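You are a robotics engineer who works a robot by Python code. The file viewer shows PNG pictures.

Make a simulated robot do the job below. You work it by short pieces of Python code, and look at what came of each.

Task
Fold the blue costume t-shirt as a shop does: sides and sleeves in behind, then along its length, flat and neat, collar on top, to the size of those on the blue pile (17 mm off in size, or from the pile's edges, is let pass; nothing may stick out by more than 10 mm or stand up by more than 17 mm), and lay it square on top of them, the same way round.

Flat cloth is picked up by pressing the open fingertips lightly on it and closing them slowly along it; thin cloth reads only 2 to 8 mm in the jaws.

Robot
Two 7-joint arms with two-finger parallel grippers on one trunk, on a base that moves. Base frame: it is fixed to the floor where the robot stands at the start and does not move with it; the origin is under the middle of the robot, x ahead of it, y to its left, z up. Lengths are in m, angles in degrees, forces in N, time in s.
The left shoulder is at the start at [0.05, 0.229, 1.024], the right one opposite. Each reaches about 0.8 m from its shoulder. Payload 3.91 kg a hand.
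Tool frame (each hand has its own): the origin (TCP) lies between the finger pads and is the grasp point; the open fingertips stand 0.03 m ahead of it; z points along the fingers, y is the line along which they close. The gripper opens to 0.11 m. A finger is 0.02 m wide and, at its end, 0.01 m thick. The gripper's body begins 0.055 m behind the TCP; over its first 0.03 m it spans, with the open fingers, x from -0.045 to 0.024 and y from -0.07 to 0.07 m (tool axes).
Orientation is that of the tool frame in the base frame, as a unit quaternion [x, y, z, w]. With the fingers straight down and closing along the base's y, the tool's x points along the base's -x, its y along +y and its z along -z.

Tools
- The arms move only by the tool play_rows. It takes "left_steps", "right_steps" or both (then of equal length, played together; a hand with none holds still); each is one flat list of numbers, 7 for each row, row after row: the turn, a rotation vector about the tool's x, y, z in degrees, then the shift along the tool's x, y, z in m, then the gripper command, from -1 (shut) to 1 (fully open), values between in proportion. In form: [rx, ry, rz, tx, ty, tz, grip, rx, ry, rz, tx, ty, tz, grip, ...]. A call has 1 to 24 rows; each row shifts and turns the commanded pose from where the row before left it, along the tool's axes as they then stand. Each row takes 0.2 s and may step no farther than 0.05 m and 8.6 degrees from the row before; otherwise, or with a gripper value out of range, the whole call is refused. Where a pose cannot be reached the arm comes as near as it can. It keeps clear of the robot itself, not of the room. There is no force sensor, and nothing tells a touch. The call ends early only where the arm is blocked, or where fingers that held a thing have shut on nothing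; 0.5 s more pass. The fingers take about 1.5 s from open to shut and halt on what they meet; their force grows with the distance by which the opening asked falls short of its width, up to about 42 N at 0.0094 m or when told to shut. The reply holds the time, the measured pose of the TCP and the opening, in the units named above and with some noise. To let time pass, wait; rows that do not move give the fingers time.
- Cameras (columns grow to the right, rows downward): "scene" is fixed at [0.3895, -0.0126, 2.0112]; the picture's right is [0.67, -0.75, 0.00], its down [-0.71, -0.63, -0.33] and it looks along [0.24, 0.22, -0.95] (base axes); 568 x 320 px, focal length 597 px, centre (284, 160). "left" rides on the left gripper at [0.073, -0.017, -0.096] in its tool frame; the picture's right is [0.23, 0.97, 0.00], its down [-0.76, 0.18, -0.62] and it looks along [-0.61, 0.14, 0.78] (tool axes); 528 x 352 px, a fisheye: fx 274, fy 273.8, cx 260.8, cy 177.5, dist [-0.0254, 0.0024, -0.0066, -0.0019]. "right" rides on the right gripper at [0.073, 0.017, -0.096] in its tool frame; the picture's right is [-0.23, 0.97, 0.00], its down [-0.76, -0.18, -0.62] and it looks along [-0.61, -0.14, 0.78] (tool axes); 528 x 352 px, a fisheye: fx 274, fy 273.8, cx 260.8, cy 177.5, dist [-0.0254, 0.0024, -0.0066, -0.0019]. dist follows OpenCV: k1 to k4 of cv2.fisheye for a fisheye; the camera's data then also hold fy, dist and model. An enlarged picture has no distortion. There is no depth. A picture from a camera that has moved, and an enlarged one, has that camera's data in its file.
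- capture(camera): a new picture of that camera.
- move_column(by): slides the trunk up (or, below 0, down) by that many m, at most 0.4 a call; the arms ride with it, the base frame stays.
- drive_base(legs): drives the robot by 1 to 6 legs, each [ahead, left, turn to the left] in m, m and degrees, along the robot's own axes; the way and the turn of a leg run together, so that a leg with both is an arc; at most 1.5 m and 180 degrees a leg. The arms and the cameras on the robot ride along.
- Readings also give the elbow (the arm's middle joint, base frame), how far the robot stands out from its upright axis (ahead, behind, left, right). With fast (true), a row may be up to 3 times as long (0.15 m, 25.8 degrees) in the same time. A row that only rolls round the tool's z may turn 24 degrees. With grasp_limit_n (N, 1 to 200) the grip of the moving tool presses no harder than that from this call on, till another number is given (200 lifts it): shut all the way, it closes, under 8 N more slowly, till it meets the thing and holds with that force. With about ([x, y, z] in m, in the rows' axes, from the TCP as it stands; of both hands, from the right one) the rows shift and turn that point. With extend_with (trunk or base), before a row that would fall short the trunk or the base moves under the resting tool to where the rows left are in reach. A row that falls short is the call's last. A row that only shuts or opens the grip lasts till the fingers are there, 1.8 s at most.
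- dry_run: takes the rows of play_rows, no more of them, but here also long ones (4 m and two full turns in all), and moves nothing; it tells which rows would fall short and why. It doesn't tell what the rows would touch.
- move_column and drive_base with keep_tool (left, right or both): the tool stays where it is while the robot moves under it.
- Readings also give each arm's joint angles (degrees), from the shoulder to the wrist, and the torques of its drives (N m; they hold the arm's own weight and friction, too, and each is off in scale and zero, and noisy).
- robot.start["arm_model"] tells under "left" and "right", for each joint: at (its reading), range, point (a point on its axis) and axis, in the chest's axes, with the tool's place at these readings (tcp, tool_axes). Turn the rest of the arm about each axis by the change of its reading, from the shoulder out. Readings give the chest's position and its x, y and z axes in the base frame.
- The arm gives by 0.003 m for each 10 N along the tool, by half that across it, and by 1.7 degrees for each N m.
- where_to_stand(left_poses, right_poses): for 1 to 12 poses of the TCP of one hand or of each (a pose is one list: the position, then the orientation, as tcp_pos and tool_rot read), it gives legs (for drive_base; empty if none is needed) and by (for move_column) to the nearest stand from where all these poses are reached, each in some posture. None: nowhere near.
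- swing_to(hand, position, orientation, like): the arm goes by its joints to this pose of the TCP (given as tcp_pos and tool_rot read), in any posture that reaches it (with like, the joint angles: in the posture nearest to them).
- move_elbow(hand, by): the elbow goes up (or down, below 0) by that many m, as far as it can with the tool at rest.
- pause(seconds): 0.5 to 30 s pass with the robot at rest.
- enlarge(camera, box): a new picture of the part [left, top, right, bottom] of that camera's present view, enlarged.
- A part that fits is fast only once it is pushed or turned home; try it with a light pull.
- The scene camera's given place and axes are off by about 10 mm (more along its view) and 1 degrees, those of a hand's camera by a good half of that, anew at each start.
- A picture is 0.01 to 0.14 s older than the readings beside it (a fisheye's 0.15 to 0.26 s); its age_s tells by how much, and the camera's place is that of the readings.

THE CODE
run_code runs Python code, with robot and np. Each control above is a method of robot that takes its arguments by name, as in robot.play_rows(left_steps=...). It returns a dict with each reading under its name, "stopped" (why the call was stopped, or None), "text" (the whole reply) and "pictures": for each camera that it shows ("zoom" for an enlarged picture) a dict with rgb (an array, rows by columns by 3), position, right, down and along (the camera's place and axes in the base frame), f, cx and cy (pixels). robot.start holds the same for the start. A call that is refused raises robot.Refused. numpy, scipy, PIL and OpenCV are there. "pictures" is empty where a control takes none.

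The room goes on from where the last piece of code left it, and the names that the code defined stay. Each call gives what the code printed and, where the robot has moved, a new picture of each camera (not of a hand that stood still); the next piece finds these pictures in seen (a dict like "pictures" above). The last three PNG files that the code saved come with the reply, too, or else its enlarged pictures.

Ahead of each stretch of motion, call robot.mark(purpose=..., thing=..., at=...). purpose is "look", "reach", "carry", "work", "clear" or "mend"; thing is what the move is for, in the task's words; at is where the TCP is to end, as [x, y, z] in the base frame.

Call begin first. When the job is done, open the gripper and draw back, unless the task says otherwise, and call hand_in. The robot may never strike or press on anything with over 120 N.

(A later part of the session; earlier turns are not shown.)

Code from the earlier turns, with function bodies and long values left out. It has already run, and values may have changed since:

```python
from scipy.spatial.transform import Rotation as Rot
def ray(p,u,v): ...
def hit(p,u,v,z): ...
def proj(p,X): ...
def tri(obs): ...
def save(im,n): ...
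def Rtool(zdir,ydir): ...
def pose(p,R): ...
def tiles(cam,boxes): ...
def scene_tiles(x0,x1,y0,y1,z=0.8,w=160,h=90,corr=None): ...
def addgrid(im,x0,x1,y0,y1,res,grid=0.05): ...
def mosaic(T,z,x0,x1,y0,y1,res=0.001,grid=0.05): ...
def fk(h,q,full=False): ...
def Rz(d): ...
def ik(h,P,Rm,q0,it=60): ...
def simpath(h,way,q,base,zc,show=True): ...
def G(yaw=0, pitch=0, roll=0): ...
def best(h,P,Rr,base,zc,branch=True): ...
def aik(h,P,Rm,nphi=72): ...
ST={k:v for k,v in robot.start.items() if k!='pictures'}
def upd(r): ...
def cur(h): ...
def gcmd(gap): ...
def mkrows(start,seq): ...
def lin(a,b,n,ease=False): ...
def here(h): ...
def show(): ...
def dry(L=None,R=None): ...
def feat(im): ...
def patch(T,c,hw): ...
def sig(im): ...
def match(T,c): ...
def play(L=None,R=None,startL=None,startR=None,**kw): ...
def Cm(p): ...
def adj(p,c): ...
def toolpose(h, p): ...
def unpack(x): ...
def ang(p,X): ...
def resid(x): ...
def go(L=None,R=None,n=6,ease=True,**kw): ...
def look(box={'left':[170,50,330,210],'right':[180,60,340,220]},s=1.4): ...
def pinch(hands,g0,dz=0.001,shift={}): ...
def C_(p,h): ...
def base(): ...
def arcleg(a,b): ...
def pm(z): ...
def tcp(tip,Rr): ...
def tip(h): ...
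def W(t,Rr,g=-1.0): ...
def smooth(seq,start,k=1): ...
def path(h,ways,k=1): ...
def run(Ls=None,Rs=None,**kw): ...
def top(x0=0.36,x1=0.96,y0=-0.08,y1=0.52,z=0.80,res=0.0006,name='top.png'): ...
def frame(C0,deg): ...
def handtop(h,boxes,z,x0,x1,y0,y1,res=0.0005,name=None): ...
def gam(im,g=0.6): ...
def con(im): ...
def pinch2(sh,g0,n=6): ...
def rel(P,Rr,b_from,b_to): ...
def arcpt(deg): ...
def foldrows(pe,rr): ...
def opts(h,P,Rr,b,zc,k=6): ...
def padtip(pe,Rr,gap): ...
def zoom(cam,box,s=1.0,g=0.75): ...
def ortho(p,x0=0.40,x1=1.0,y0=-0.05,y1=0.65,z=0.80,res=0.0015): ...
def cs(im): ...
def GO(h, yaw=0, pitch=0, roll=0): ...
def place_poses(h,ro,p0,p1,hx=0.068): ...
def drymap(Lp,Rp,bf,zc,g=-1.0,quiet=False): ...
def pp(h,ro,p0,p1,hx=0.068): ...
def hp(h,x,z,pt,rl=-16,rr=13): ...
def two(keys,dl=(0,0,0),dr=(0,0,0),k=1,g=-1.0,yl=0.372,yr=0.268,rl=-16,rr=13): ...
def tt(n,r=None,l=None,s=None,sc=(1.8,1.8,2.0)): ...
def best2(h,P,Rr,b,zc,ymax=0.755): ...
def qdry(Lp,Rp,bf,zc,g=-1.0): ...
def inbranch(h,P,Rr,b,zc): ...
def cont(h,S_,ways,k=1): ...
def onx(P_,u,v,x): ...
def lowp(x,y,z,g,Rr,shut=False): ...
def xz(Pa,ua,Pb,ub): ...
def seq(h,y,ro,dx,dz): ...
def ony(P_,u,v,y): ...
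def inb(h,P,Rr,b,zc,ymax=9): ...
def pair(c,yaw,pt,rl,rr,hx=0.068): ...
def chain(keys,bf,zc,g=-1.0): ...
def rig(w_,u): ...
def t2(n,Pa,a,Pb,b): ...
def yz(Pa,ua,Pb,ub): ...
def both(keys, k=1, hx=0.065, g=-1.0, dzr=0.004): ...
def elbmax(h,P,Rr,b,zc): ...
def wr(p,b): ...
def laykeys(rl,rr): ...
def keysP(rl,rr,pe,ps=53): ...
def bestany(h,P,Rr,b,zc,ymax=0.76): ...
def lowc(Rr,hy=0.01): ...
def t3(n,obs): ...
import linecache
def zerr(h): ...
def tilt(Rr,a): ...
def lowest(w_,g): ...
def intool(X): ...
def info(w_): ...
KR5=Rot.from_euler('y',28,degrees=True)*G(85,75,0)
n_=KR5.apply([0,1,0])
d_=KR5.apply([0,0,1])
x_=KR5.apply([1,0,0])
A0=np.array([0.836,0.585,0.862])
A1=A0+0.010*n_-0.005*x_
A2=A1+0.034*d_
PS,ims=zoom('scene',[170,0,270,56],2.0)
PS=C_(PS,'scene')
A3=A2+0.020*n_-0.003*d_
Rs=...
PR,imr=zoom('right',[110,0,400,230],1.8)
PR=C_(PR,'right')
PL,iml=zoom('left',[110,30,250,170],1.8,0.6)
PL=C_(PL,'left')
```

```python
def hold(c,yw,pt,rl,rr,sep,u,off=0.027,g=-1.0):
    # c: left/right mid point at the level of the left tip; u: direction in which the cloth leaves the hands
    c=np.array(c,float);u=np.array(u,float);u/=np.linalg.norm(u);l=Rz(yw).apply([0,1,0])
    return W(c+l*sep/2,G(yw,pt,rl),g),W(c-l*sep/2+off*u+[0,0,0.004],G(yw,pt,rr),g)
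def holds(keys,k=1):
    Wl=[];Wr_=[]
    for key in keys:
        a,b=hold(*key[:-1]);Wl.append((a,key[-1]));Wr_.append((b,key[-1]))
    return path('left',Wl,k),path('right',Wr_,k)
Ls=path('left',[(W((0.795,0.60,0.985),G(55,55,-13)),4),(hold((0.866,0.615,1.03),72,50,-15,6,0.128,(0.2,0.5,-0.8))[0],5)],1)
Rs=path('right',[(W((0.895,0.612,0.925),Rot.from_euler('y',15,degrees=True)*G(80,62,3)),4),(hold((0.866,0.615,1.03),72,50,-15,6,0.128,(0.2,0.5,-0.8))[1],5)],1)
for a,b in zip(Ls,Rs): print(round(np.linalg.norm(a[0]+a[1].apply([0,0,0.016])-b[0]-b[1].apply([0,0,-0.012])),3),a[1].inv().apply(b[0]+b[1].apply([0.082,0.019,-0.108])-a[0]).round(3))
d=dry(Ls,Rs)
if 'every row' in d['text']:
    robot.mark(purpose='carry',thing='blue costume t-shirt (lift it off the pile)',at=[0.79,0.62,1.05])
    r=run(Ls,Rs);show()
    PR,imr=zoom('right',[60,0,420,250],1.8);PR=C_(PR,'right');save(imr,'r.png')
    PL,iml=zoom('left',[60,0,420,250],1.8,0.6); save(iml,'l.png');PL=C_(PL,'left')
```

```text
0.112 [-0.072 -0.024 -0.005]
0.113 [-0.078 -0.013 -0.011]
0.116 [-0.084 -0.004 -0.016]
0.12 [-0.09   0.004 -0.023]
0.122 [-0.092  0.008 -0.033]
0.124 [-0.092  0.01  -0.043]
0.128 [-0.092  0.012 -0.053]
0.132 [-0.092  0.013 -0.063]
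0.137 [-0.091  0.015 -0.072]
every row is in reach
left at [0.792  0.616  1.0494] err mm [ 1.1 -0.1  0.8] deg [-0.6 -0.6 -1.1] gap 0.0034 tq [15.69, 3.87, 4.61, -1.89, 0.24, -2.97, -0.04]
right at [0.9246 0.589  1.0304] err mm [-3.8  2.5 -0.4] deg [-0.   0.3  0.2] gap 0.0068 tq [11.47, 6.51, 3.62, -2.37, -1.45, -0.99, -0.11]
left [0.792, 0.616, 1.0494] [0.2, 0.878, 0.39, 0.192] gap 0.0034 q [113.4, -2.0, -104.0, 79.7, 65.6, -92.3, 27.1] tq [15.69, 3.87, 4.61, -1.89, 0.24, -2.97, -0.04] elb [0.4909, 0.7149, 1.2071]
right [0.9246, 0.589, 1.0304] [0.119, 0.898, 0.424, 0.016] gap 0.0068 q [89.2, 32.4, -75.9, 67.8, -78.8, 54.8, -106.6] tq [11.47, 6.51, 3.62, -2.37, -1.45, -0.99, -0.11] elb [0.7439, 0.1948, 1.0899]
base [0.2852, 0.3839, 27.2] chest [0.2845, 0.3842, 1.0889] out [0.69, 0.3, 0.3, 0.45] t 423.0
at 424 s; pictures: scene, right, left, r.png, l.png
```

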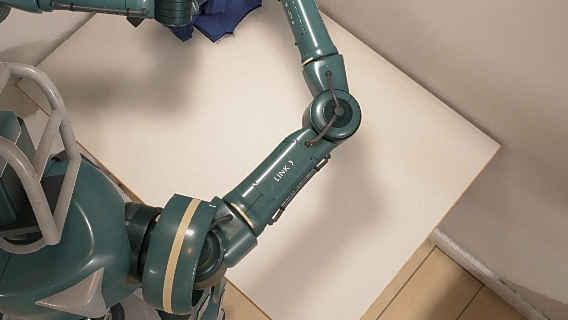

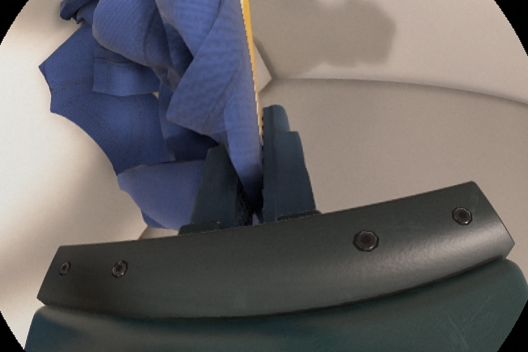

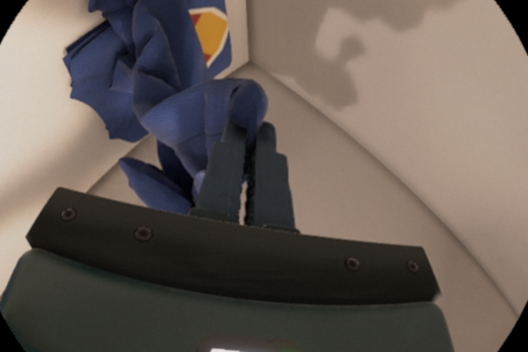

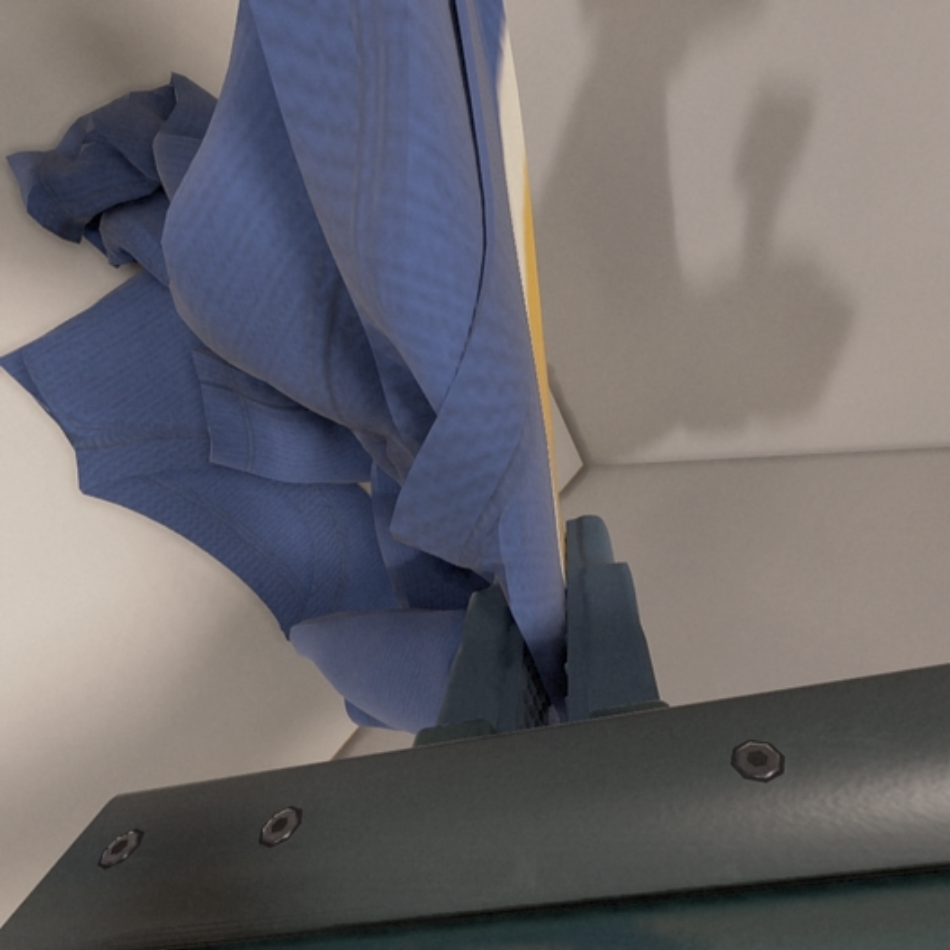

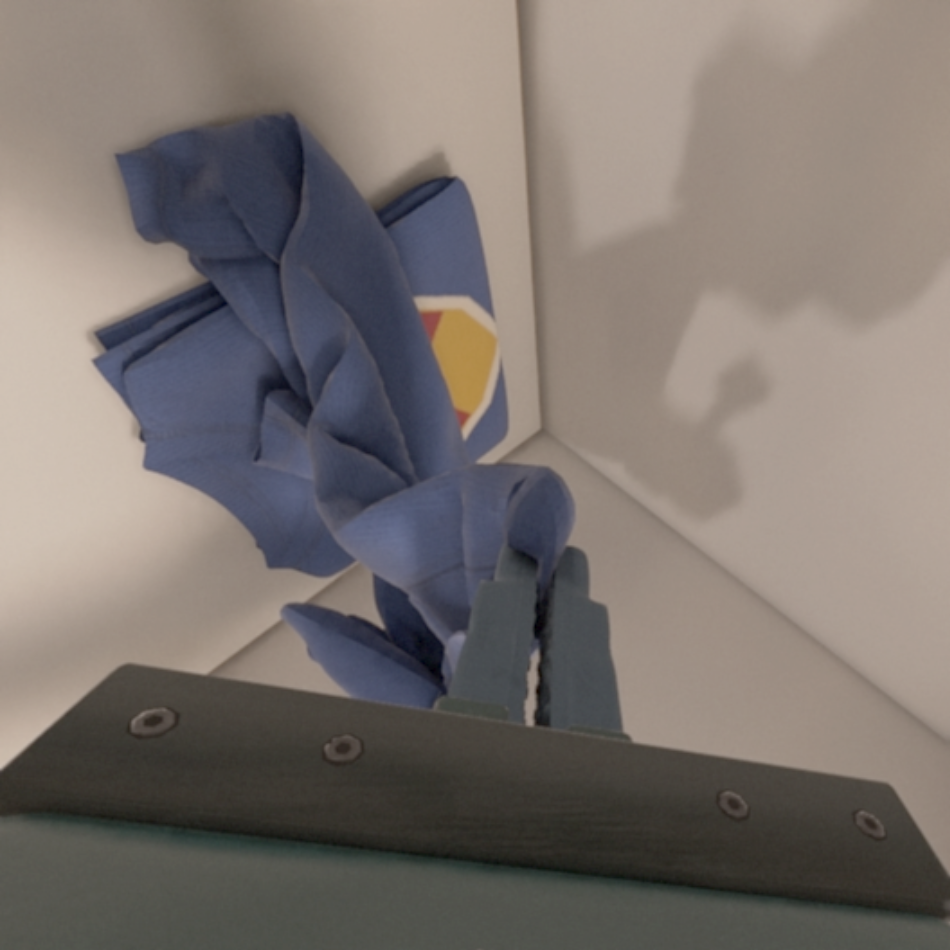

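```python
keys=[((0.866,0.615,1.05),72,48,-15,6,0.117,(0.2,0.4,-0.9),2),((0.855,0.60,1.19),62,42,-15,8,0.116,(0,0,-1),6),((0.82,0.55,1.32),45,36,-15,10,0.116,(0,0,-1),7)]
Ls,Rs=holds(keys)
d=dry(Ls,Rs)
if 'every row' in d['text']:
    robot.mark(purpose='carry',thing='blue costume t-shirt (lift it off the pile)',at=[0.76,0.58,1.34])
    r=run(Ls,Rs);show()
    PR,imr=zoom('right',[0,0,340,250],1.8);PR=C_(PR,'right');save(imr,'r.png')
    PL,iml=zoom('left',[0,0,340,250],1.8,0.6); save(iml,'l.png');PL=C_(PL,'left')
```

```text
every row is in reach
left at [0.7607 0.5848 1.3425] err mm [-0.8  0.3 -0.9] deg [-0.7 -0.6 -0.7] gap 0.0034 tq [14.08, 5.6, 2.16, -2.21, -0.74, -1.02, -0.12]
right at [0.8514 0.4942 1.3212] err mm [-1.   1.2  0.3] deg [-0.2 -0.1  0.1] gap 0.0068 tq [8.64, 1.9, 2.35, -1.72, -1.12, -0.19, -0.19]
left [0.7607, 0.5848, 1.3425] [0.401, 0.853, 0.231, 0.24] gap 0.0034 q [134.5, -6.3, -77.4, 39.8, 88.3, -98.3, -28.9] tq [14.08, 5.6, 2.16, -2.21, -0.74, -1.02, -0.12] elb [0.4399, 0.6621, 1.3068]
right [0.8514, 0.4942, 1.3212] [0.337, 0.886, 0.315, 0.042] gap 0.0068 q [126.9, 25.7, -76.1, 54.1, -78.4, 95.7, -73.9] tq [8.64, 1.9, 2.35, -1.72, -1.12, -0.19, -0.19] elb [0.6891, 0.204, 1.2658]
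base [0.2852, 0.3839, 27.2] chest [0.2845, 0.3841, 1.0893] out [0.58, 0.3, 0.3, 0.41] t 428.0
at 429 s; pictures: scene, right, left, r.png, l.png
```

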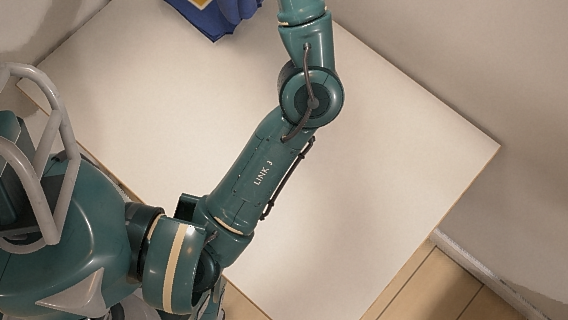

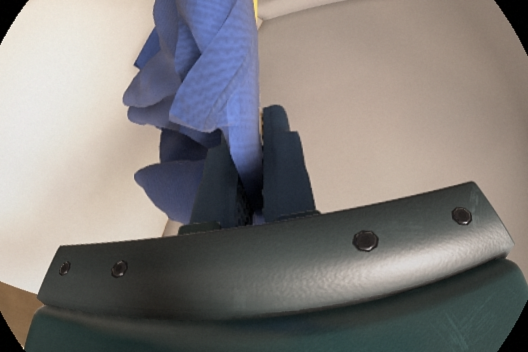

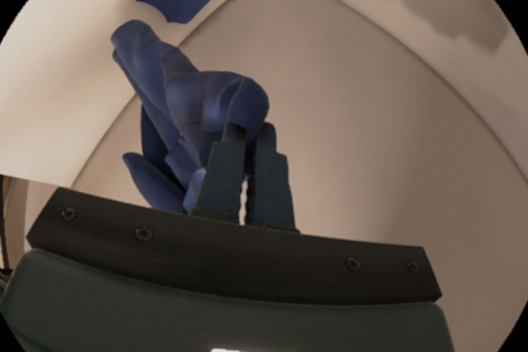

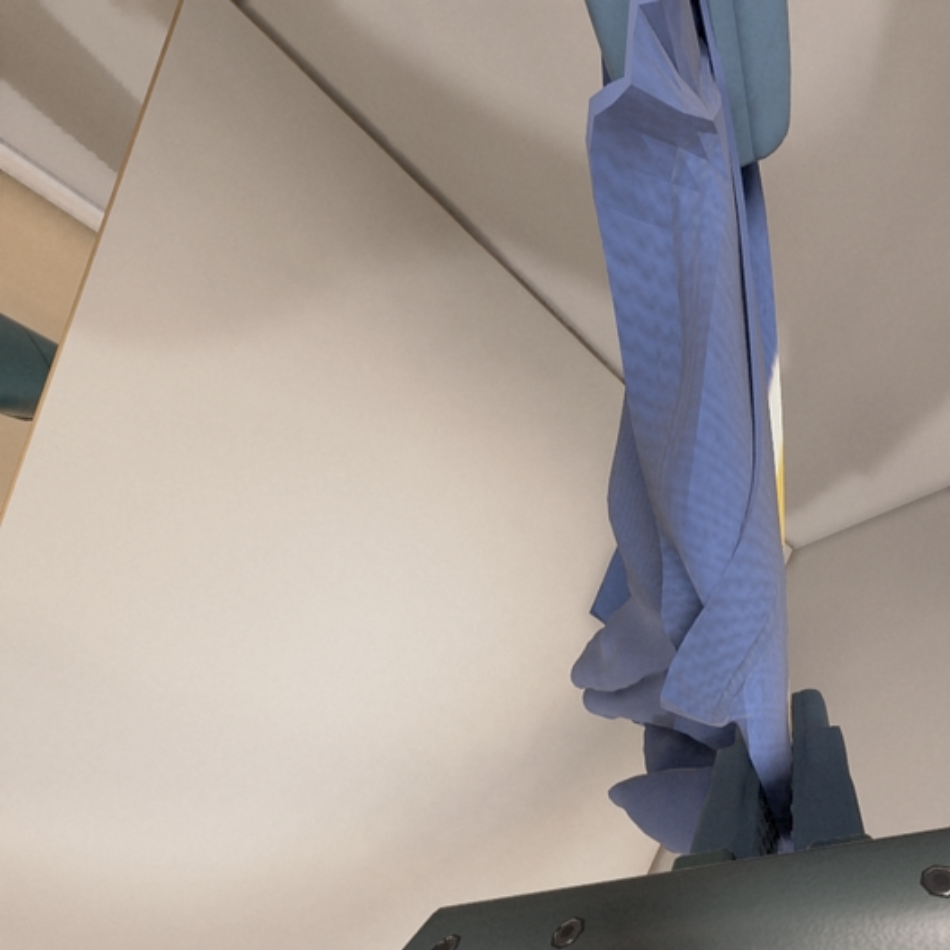

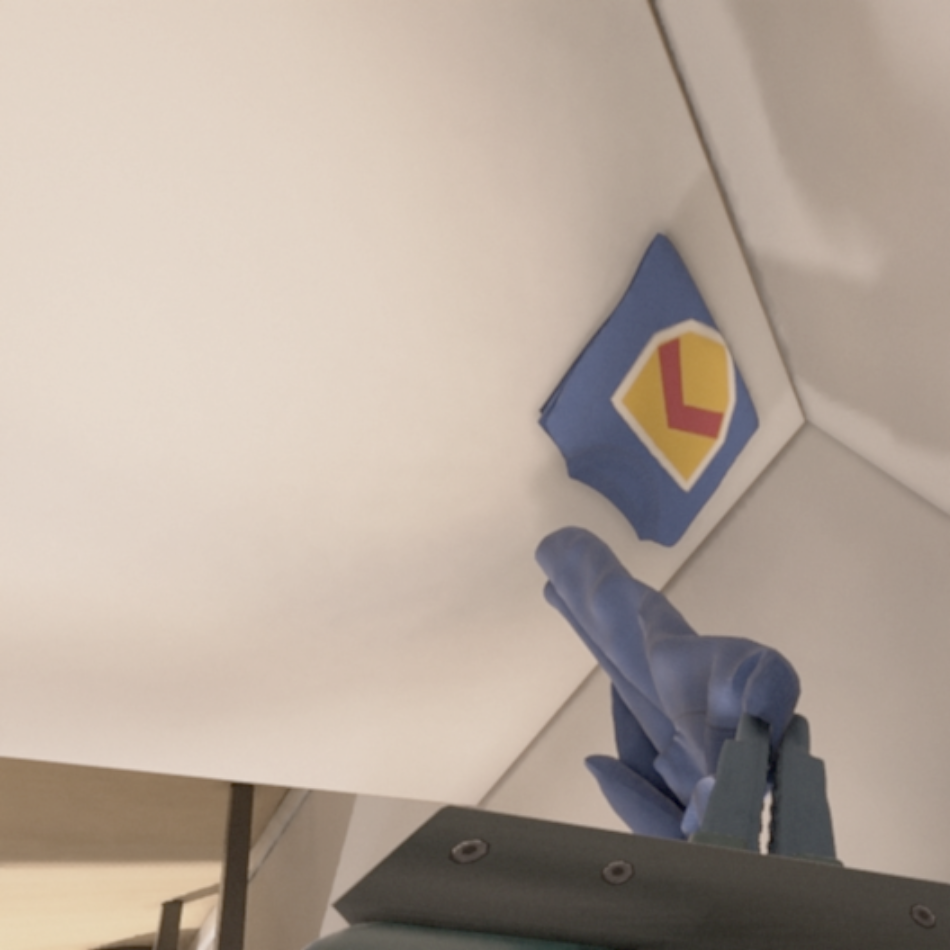

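```python
b=base();print(b)
keys=[(wr([0.53,-0.01,1.325],b),b[2]+8,25,-15,10,0.116,(0,0,-1),3),(wr([0.47,0.0,1.32],b),b[2],15,-15,12,0.116,(0,0,-1),4)]
Ls,Rs=holds(keys)
d=dry(Ls,Rs)
print(arcleg(b,(0.08,0.28,0)))
```

```text
[ 0.2845     0.3841    27.2645892]
every row is in reach
[-0.22539479599201298, -0.05347181855114161, -27.264589196843236]
at 431 s; pictures: scene
```

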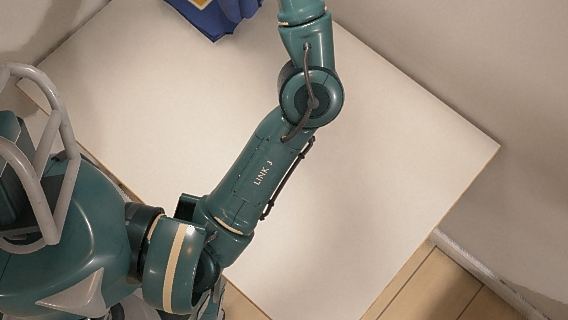

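```python
robot.mark(purpose='carry',thing='blue costume t-shirt (to the table, to remake it)',at=[0.54,0.34,1.35])
r=upd(robot.drive_base(legs=[arcleg(b,(0.06,0.28,0))]));CMD={}
b=base();print(b,tip('left'),tip('right'))
keys=[((0.55,0.25,1.325),8,26,-15,11,0.116,(0,0,-1),3),((0.52,0.28,1.32),0,18,-15,12,0.116,(0,0,-1),3)]
Ls,Rs=holds(keys)
d=dry(Ls,Rs)
if 'every row' in d['text'] and not r['stopped']:
    r=run(Ls,Rs);show()
    PR,imr=zoom('right',[60,0,340,250],1.8);PR=C_(PR,'right');save(imr,'r.png')
    PL,iml=zoom('left',[60,0,340,250],1.8,0.6); save(iml,'l.png');PL=C_(PL,'left')
    PS,ims=zoom('scene',[100,20,340,260],2.6,0.6);PS=C_(PS,'scene');save(ims,'s.png')
```

```text
[ 0.0618      0.282      -0.78498156] [0.59513913 0.23176525 1.31901002] [0.62865854 0.12216813 1.29704428]
every row is in reach
left at [0.5095 0.3442 1.349 ] err mm [-1.5 -1.6  1.4] deg [-0.4 -0.1 -0.2] gap 0.003 tq [13.67, 2.11, 2.93, -1.78, -0.39, -0.63, -0.09]
right at [0.5102 0.2164 1.325 ] err mm [-0.7  0.6  0.1] deg [-0.4 -0.2 -0.1] gap 0.0068 tq [7.31, 3.27, 1.68, -3.01, -0.43, 0.22, -0.22]
left [0.5095, 0.3442, 1.349] [0.707, 0.677, 0.016, 0.204] gap 0.003 q [135.1, 14.1, -74.8, 53.5, 111.6, -110.9, -38.2] tq [13.67, 2.11, 2.93, -1.78, -0.39, -0.63, -0.09] elb [0.3269, 0.5638, 1.309]
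right [0.5102, 0.2164, 1.325] [0.683, 0.706, 0.182, 0.041] gap 0.0068 q [135.9, 14.6, -81.0, 58.4, -65.7, 107.7, -37.8] tq [7.31, 3.27, 1.68, -3.01, -0.43, 0.22, -0.22] elb [0.3169, -0.0098, 1.31]
base [0.0599, 0.2806, -0.9] chest [0.0613, 0.2818, 1.0889] out [0.49, 0.3, 0.36, 0.36] t 435.3
at 437 s; pictures: scene, right, left, r.png, l.png, s.png
```

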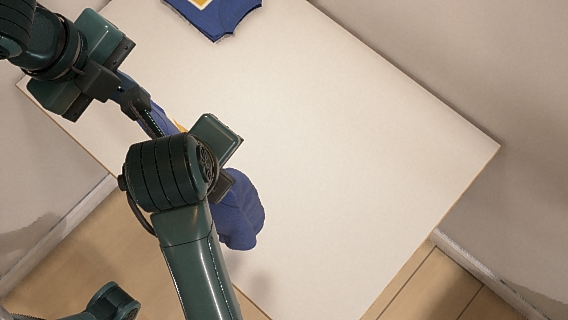

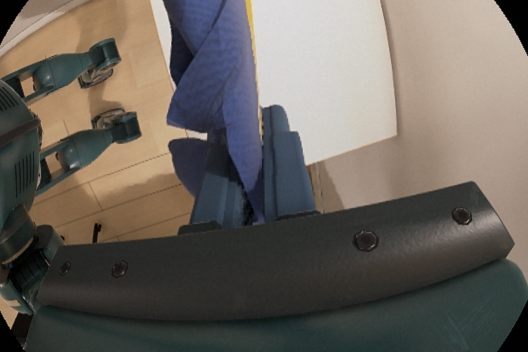

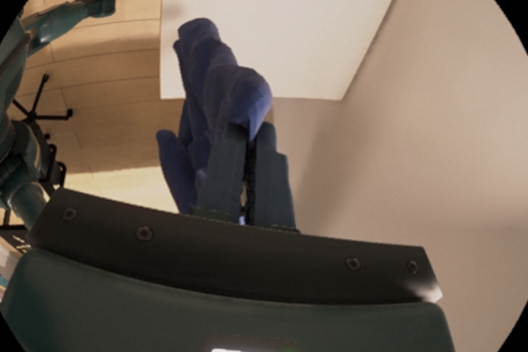

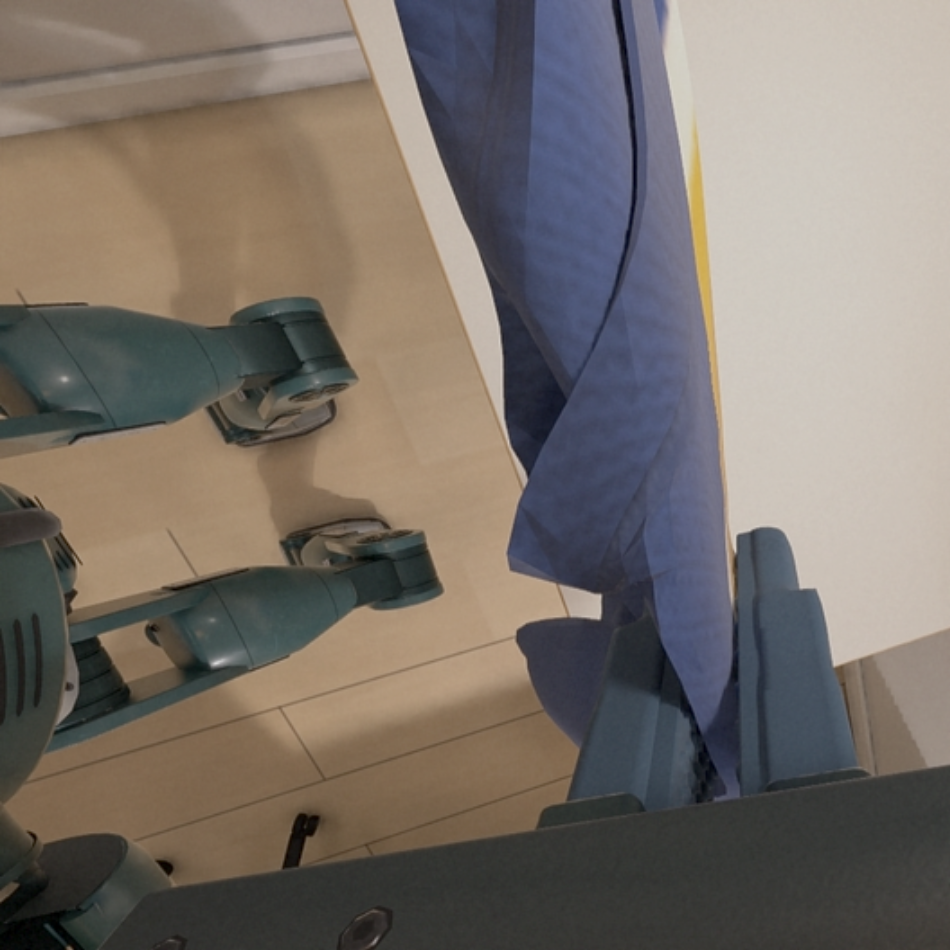

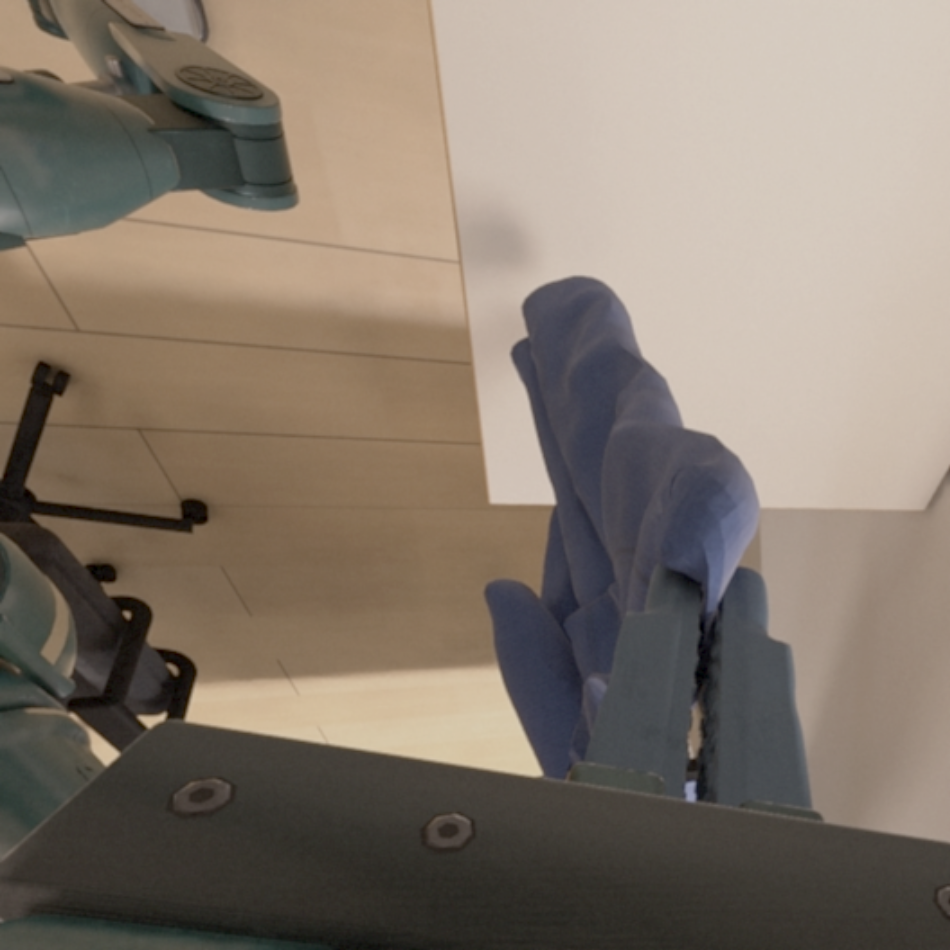

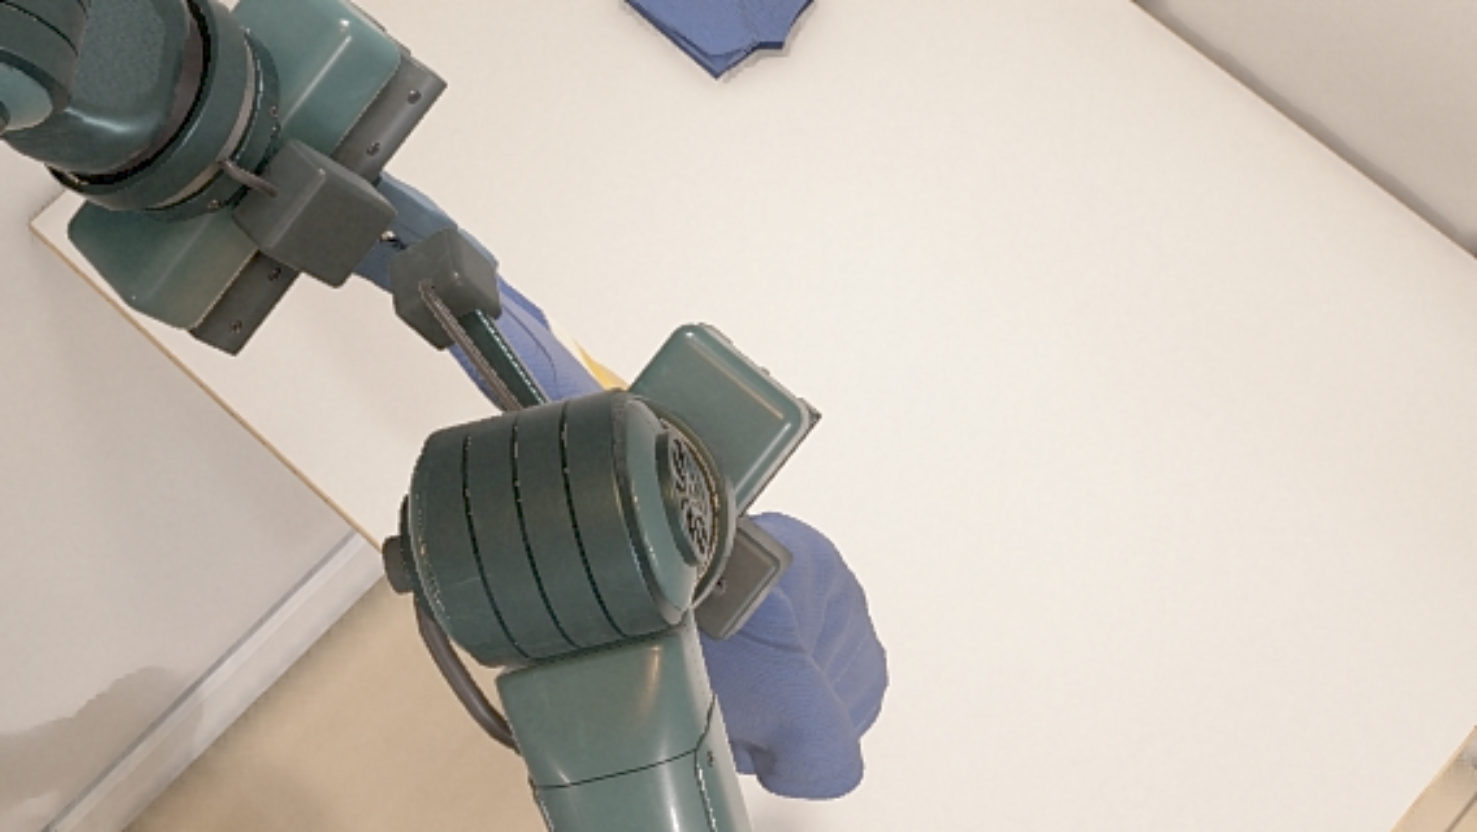

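```python
keys=[((0.46,0.28,1.315),0,15,-15,12,0.114,(0,0,-1),3),((0.422,0.28,1.29),0,14,-15,12,0.114,(0,0,-1),3),((0.420,0.28,1.22),0,12,-15,12,0.114,(0,0,-1),3),((0.425,0.28,1.09),0,8,-15,12,0.114,(0,0,-1),5)]
Ls,Rs=holds(keys)
d=dry(Ls,Rs)
if 'every row' in d['text']:
    robot.mark(purpose='mend',thing='blue costume t-shirt (lay it face down again)',at=[0.42,0.345,1.12])
    r=run(Ls,Rs);show()
    PR,imr=zoom('right',[60,0,340,250],1.8);PR=C_(PR,'right');save(imr,'r.png')
    PL,iml=zoom('left',[60,0,340,250],1.8,0.6); save(iml,'l.png');PL=C_(PL,'left')
```

```text
every row is in reach
left at [0.4204 0.3438 1.12  ] err mm [-0.6 -1.   1.3] deg [-0.2 -0.1 -0.1] gap 0.003 tq [11.97, 0.81, 5.33, -2.21, -0.06, -0.78, -0.03]
right at [0.4205 0.2166 1.0959] err mm [-0.4 -0.2 -0.2] deg [-0.1 -0.5 -0.2] gap 0.0068 tq [6.41, 1.35, 3.29, -3.11, -0.09, 0.21, -0.24]
left [0.4204, 0.3438, 1.12] [0.706, 0.692, -0.044, 0.143] gap 0.003 q [122.5, 37.4, -84.9, 113.0, 118.7, -85.3, -10.3] tq [11.97, 0.81, 5.33, -2.21, -0.06, -0.78, -0.03] elb [0.3331, 0.6792, 1.23]
right [0.4205, 0.2166, 1.0959] [0.697, 0.706, 0.125, -0.021] gap 0.0068 q [122.1, 35.0, -88.1, 114.1, -63.7, 84.1, -9.9] tq [6.41, 1.35, 3.29, -3.11, -0.09, 0.21, -0.24] elb [0.3301, -0.1121, 1.2311]
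base [0.0599, 0.2805, -0.9] chest [0.061, 0.2816, 1.0896] out [0.41, 0.3, 0.46, 0.45] t 440.9
at 442 s; pictures: scene, right, left, r.png, l.png
```

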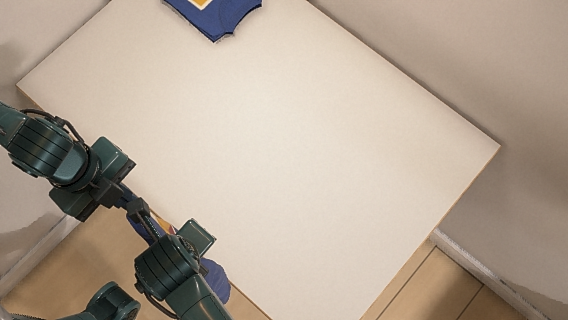

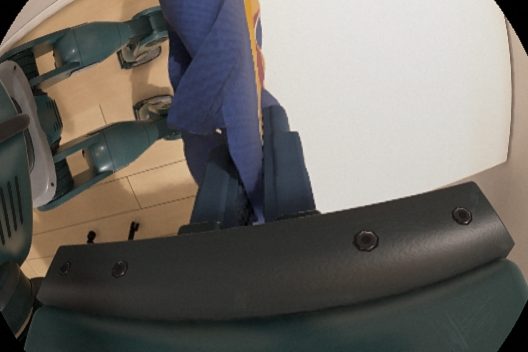

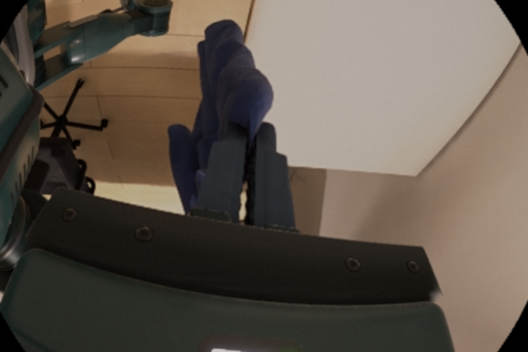

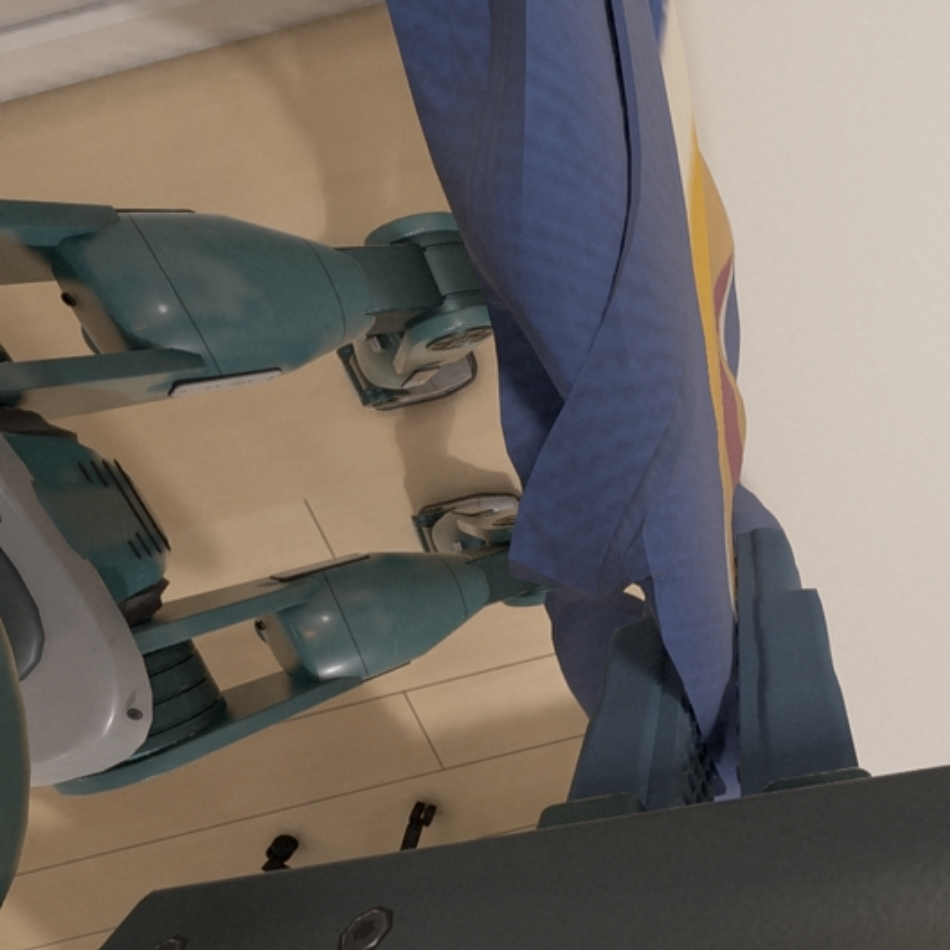

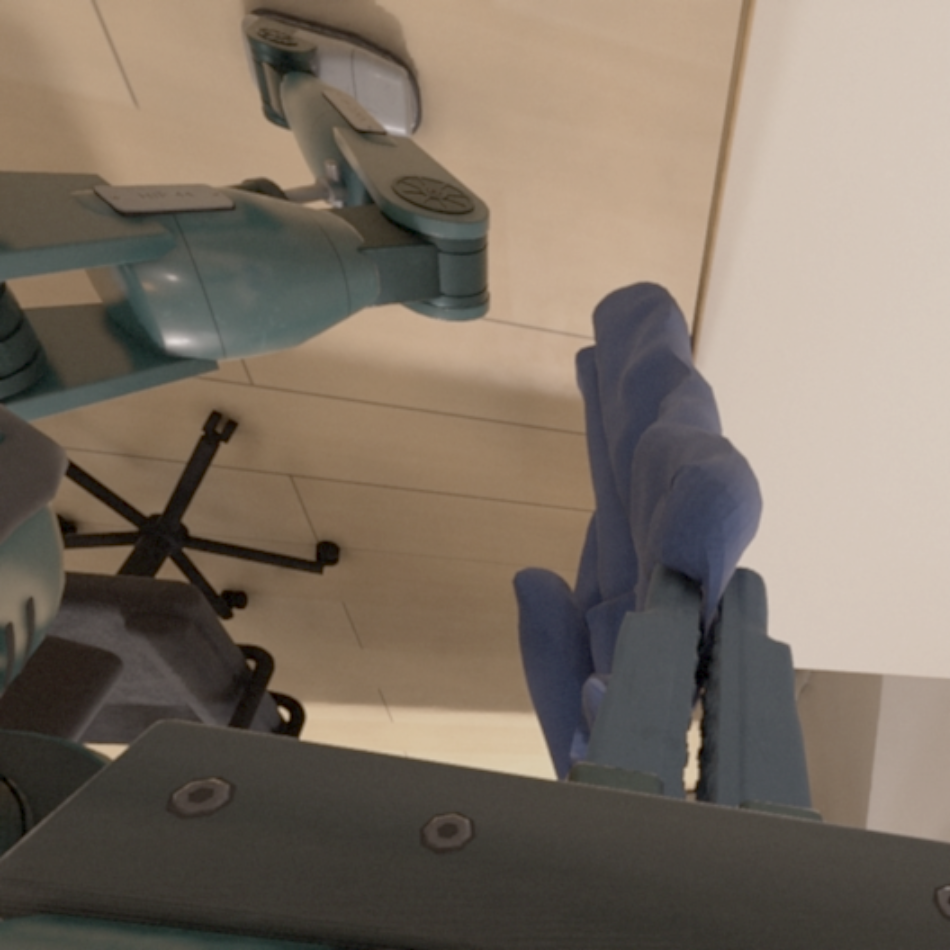

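```python
robot.mark(purpose='mend',thing='blue costume t-shirt (lay it face down again)',at=[0.75,0.345,0.97])
r=upd(robot.drive_base(legs=[[0.20,0.003,0.9]]));CMD={}
print(base(),tip('left'),tip('right'))
def ue(x,z): return (0.449-x,0,0.797-z)
keys=[((0.69,0.28,1.035),0,0,-15,12,0.114,ue(0.69,1.035),4),((0.755,0.28,0.95),0,-10,-15,12,0.114,ue(0.755,0.95),5)]
Ls,Rs=holds(keys)
d=dry(Ls,Rs)
if 'every row' in d['text'] and not r['stopped']:
    r=run(Ls,Rs);show()
    PR,imr=zoom('right',[0,0,300,250],1.8,0.6);PR=C_(PR,'right');save(imr,'r.png')
    PL,iml=zoom('left',[0,0,300,250],1.8,0.6); save(iml,'l.png');PL=C_(PL,'left')
    PS,ims=zoom('scene',[120,80,340,300],2.6,0.6);PS=C_(PS,'scene');save(ims,'s.png')
```

```text
[0.2625     0.2836     0.17188682] [0.6247273  0.34443051 1.09103356] [0.62715711 0.2309488  1.06685399]
every row is in reach
left at [0.7592 0.3426 0.9799] err mm [-0.8 -2.2  1.4] deg [-0.5 -0.2 -0. ] gap 0.003 tq [17.16, 2.27, 5.63, -0.97, -0.34, -0.77, 0.0]
right at [0.7369 0.2174 0.971 ] err mm [1.  0.6 0.2] deg [-0.2 -0.3 -0.3] gap 0.0068 tq [10.24, 1.63, 3.69, -1.45, 0.26, 0.61, -0.15]
left [0.7592, 0.3426, 0.9799] [0.691, 0.706, -0.155, 0.035] gap 0.003 q [100.3, 24.4, -93.0, 78.4, 115.8, -86.1, -35.1] tq [17.16, 2.27, 5.63, -0.97, -0.34, -0.77, 0.0] elb [0.598, 0.6241, 1.1408]
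right [0.7369, 0.2174, 0.971] [0.709, 0.693, 0.013, -0.132] gap 0.0068 q [102.1, 26.7, -95.9, 85.3, -64.8, 85.5, -31.0] tq [10.24, 1.63, 3.69, -1.45, 0.26, 0.61, -0.15] elb [0.5941, -0.066, 1.1479]
base [0.2658, 0.2808, 0.1] chest [0.2627, 0.2836, 1.0902] out [0.58, 0.3, 0.4, 0.41] t 447.1
at 448 s; pictures: scene, right, left, r.png, l.png, s.png
```

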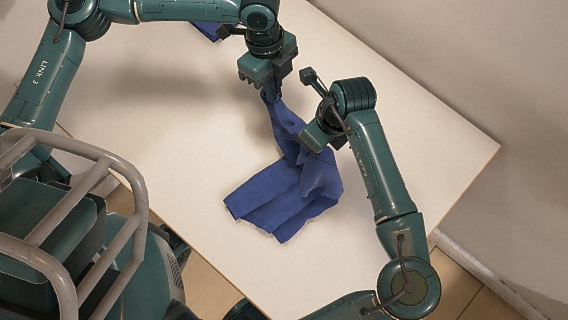

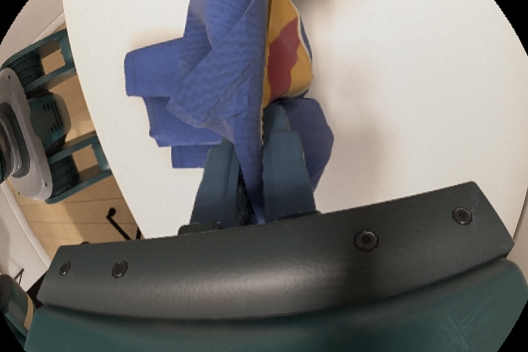

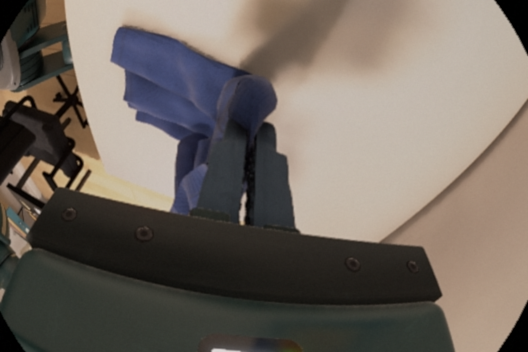

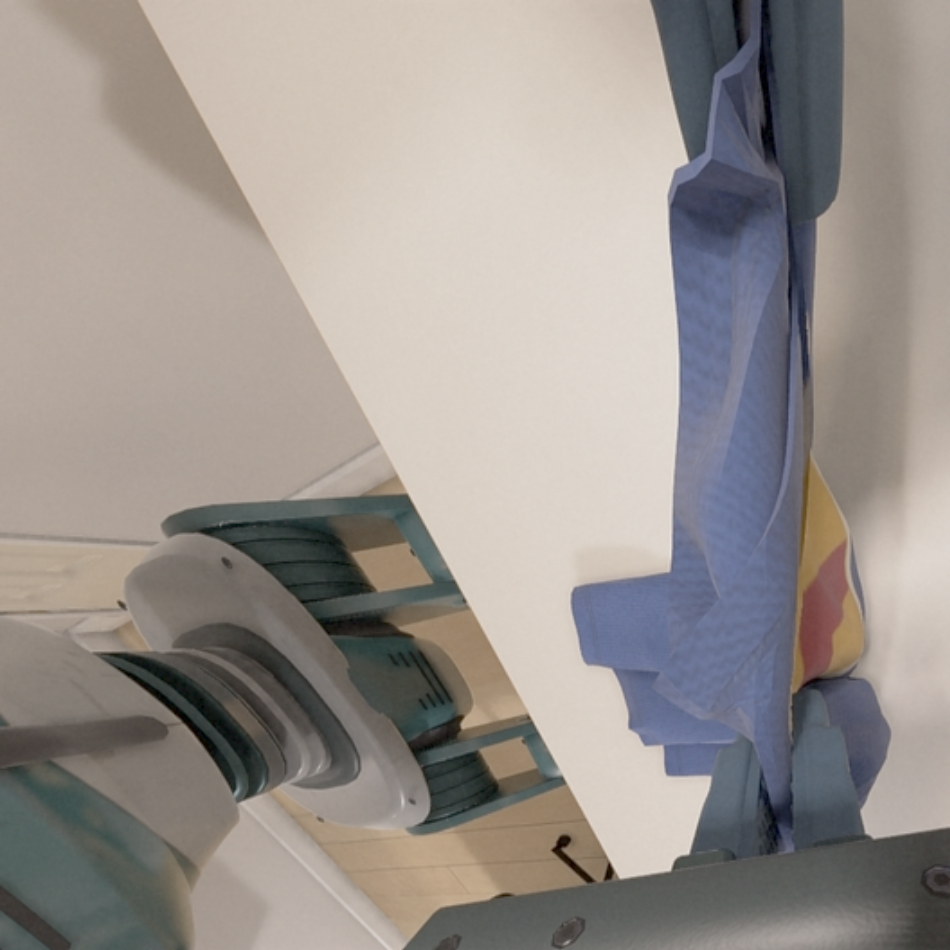

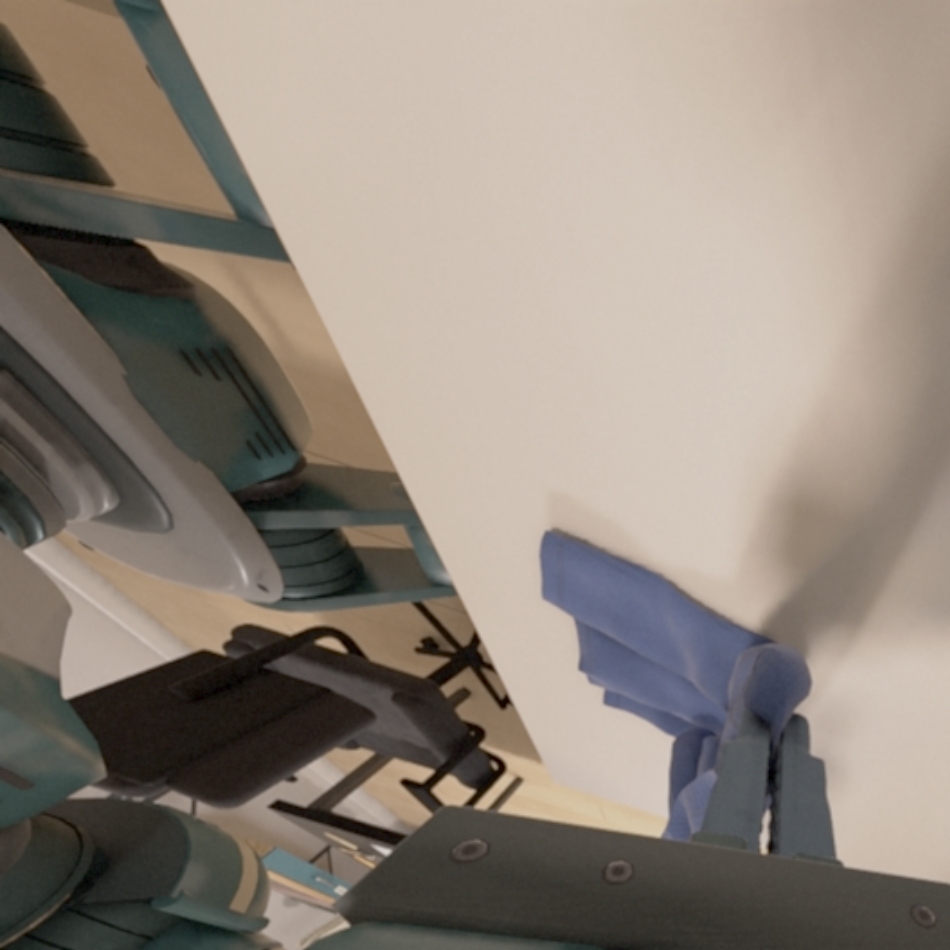

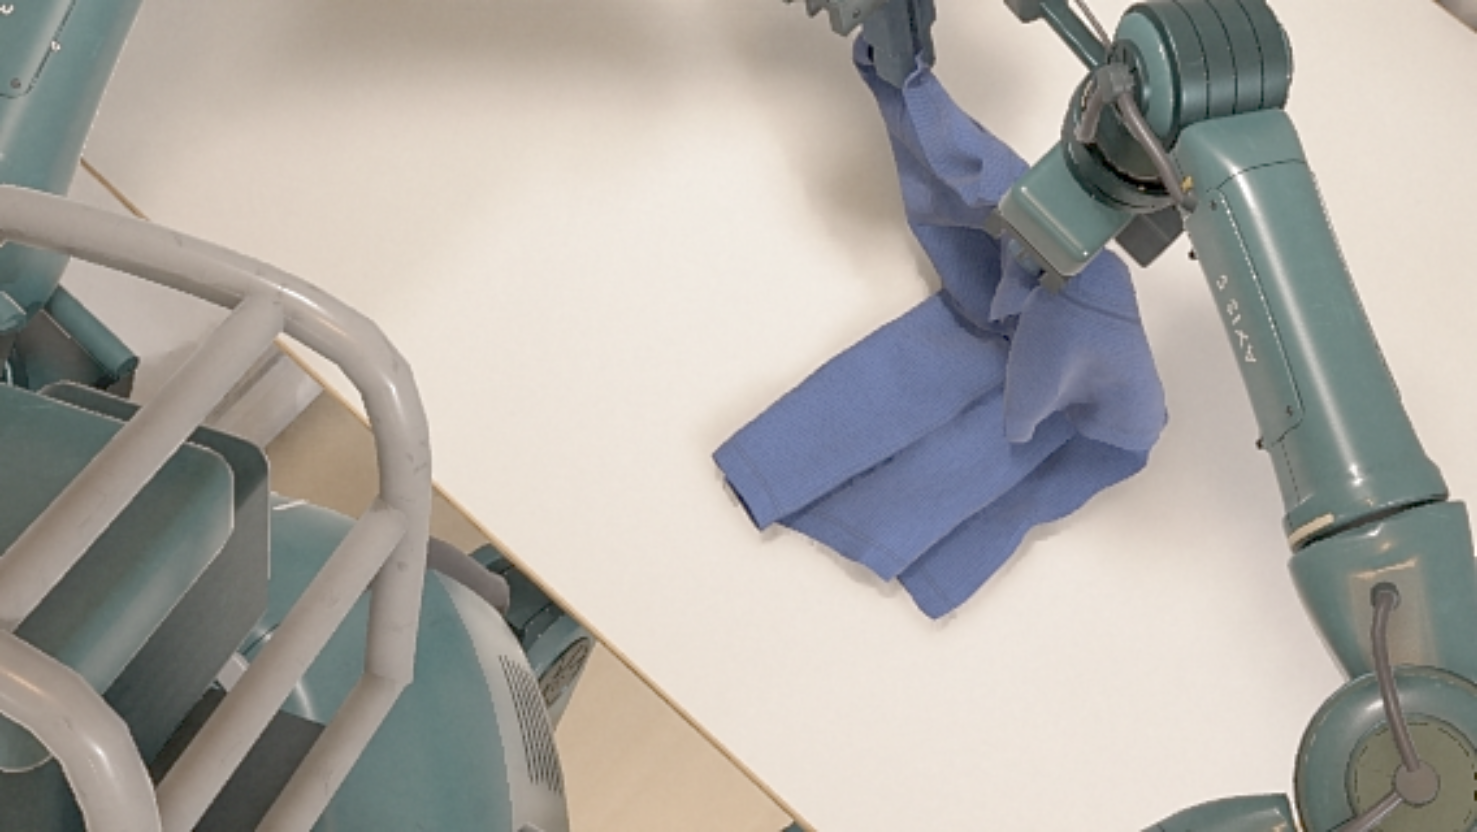

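```python
import re
out=[]
for i in range(1,106):
    k='code%d'%i
    if k in linecache.cache:
        s_=''.join(linecache.cache[k][2])
        m=re.findall(r"robot.mark\(purpose='(\w+)',thing='([^']*)',at=(\[[^\]]*\])",s_)
        if m: out.append('%d '%i+'; '.join(a[0]+':'+a[1].replace('blue costume t-shirt','')+a[2] for a in m))
print('\n'.join(out))
T=top(0.45,0.95,-0.03,0.47,0.80,0.0005)
```

```text
13 reach:blue t-shirt[0.515,0.117,1.116]
15 reach:blue t-shirt hem corner[0.595,0.44,0.95]
16 reach:blue t-shirt sleeve and hem corner[0.505,0.127,0.875]
19 reach:blue t-shirt sleeve and hem corner[0.52,0.12,0.828]
20 reach:blue t-shirt sleeve and hem corner[0.52,0.12,0.833]
23 work:blue t-shirt (lift to turn it over)[0.55,0.04,1.136]
24 work:blue t-shirt (lift to turn it over)[0.55,0.04,1.336]
25 carry:blue t-shirt (turn it over)[0.713,0.14,1.335]
28 carry:blue t-shirt (turn it over)[0.73,0.126,1.335]; work:blue t-shirt (lay it face down)[XR,0.12,1.195]
30 work:blue t-shirt (lay it face down)[XR,0.332,0.989]
31 work:blue t-shirt (draw it smooth)[0.762,0.455,0.92]
32 work:blue t-shirt (fold first side and sleeve in)[float(v) for v in Rs[-1]
34 work:blue t-shirt (fold first side and sleeve in)[float(v) for v in F(0.113,-0.022,0.846)]; clear:blue t-shirt[float(v) for v in F(0.113,-0.05,0.92)]
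36 mend:blue t-shirt cuff (smooth the hump)[0.712,0.298,0.835]
39 mend:blue t-shirt (draw it square onto the table)[0.862,0.248,0.833]
40 reach:blue t-shirt second sleeve and hem corner[0.757,0.10,0.834]
41 reach:blue t-shirt second sleeve and hem corner[0.76,0.107,0.834]
42 work:blue t-shirt (fold second side and sleeve in)[float(v) for v in Rs[-1]
43 work:blue t-shirt (fold second side and sleeve in)[0.775,0.304,0.847]; clear:blue t-shirt[0.775,0.304,0.88]
44 reach:blue t-shirt shoulders[0.845,0.215,0.915]
45 reach:blue t-shirt shoulders[0.845,0.215,0.915]
46 reach:blue t-shirt shoulders[0.853,0.22,0.835]
49 work:blue t-shirt (fold along its length)[0.655,0.232,1.005]
51 mend:blue t-shirt (let the sleeve fall flat)[0.823,0.22,0.898]
54 work:blue t-shirt (fold along its length)[0.79,0.22,0.912]
56 work:blue t-shirt (fold along its length)[0.478,0.244,0.844]
58 work:blue t-shirt (fold along its length)[0.48,0.244,0.847]
61 work:blue t-shirt (fold along its length)[0.458,0.24,0.838]
63 mend:blue t-shirt (open the length fold again)[0.838,0.214,0.845]
64 clear:blue t-shirt[0.75,0.2,0.91]
65 mend:blue t-shirt sleeve (draw the pleat out)[0.763,0.33,0.834]
67 mend:blue t-shirt sleeve (lay it flat again)[0.736,0.24,0.848]
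83 work: (smooth the shoulders flat)[0.852,0.295,0.831]
84 work: (smooth the shoulders flat)[0.874,0.309,0.831]
88 reach: (hem)[0.50,0.38,0.832]
89 reach: (hem)[0.49,0.38,0.83]
90 mend: (hem)[0.497,0.38,0.832]
91 work: (fold along its length)[0.515,0.38,0.875]
93 work: (fold along its length)[0.60,0.38,1.005]
95 work: (fold along its length)[0.80,0.38,0.86]
97 work: (fold along its length)[0.815,0.378,0.852]
98 clear: (hem)[0.87,0.393,0.914]
101 mend: (curled hem)[0.806,0.397,0.85]
102 mend: (curled hem)[0.815,0.394,0.85]
103 mend: (curled hem)[0.84,0.395,0.875]
at 448 s; pictures: top.png
```

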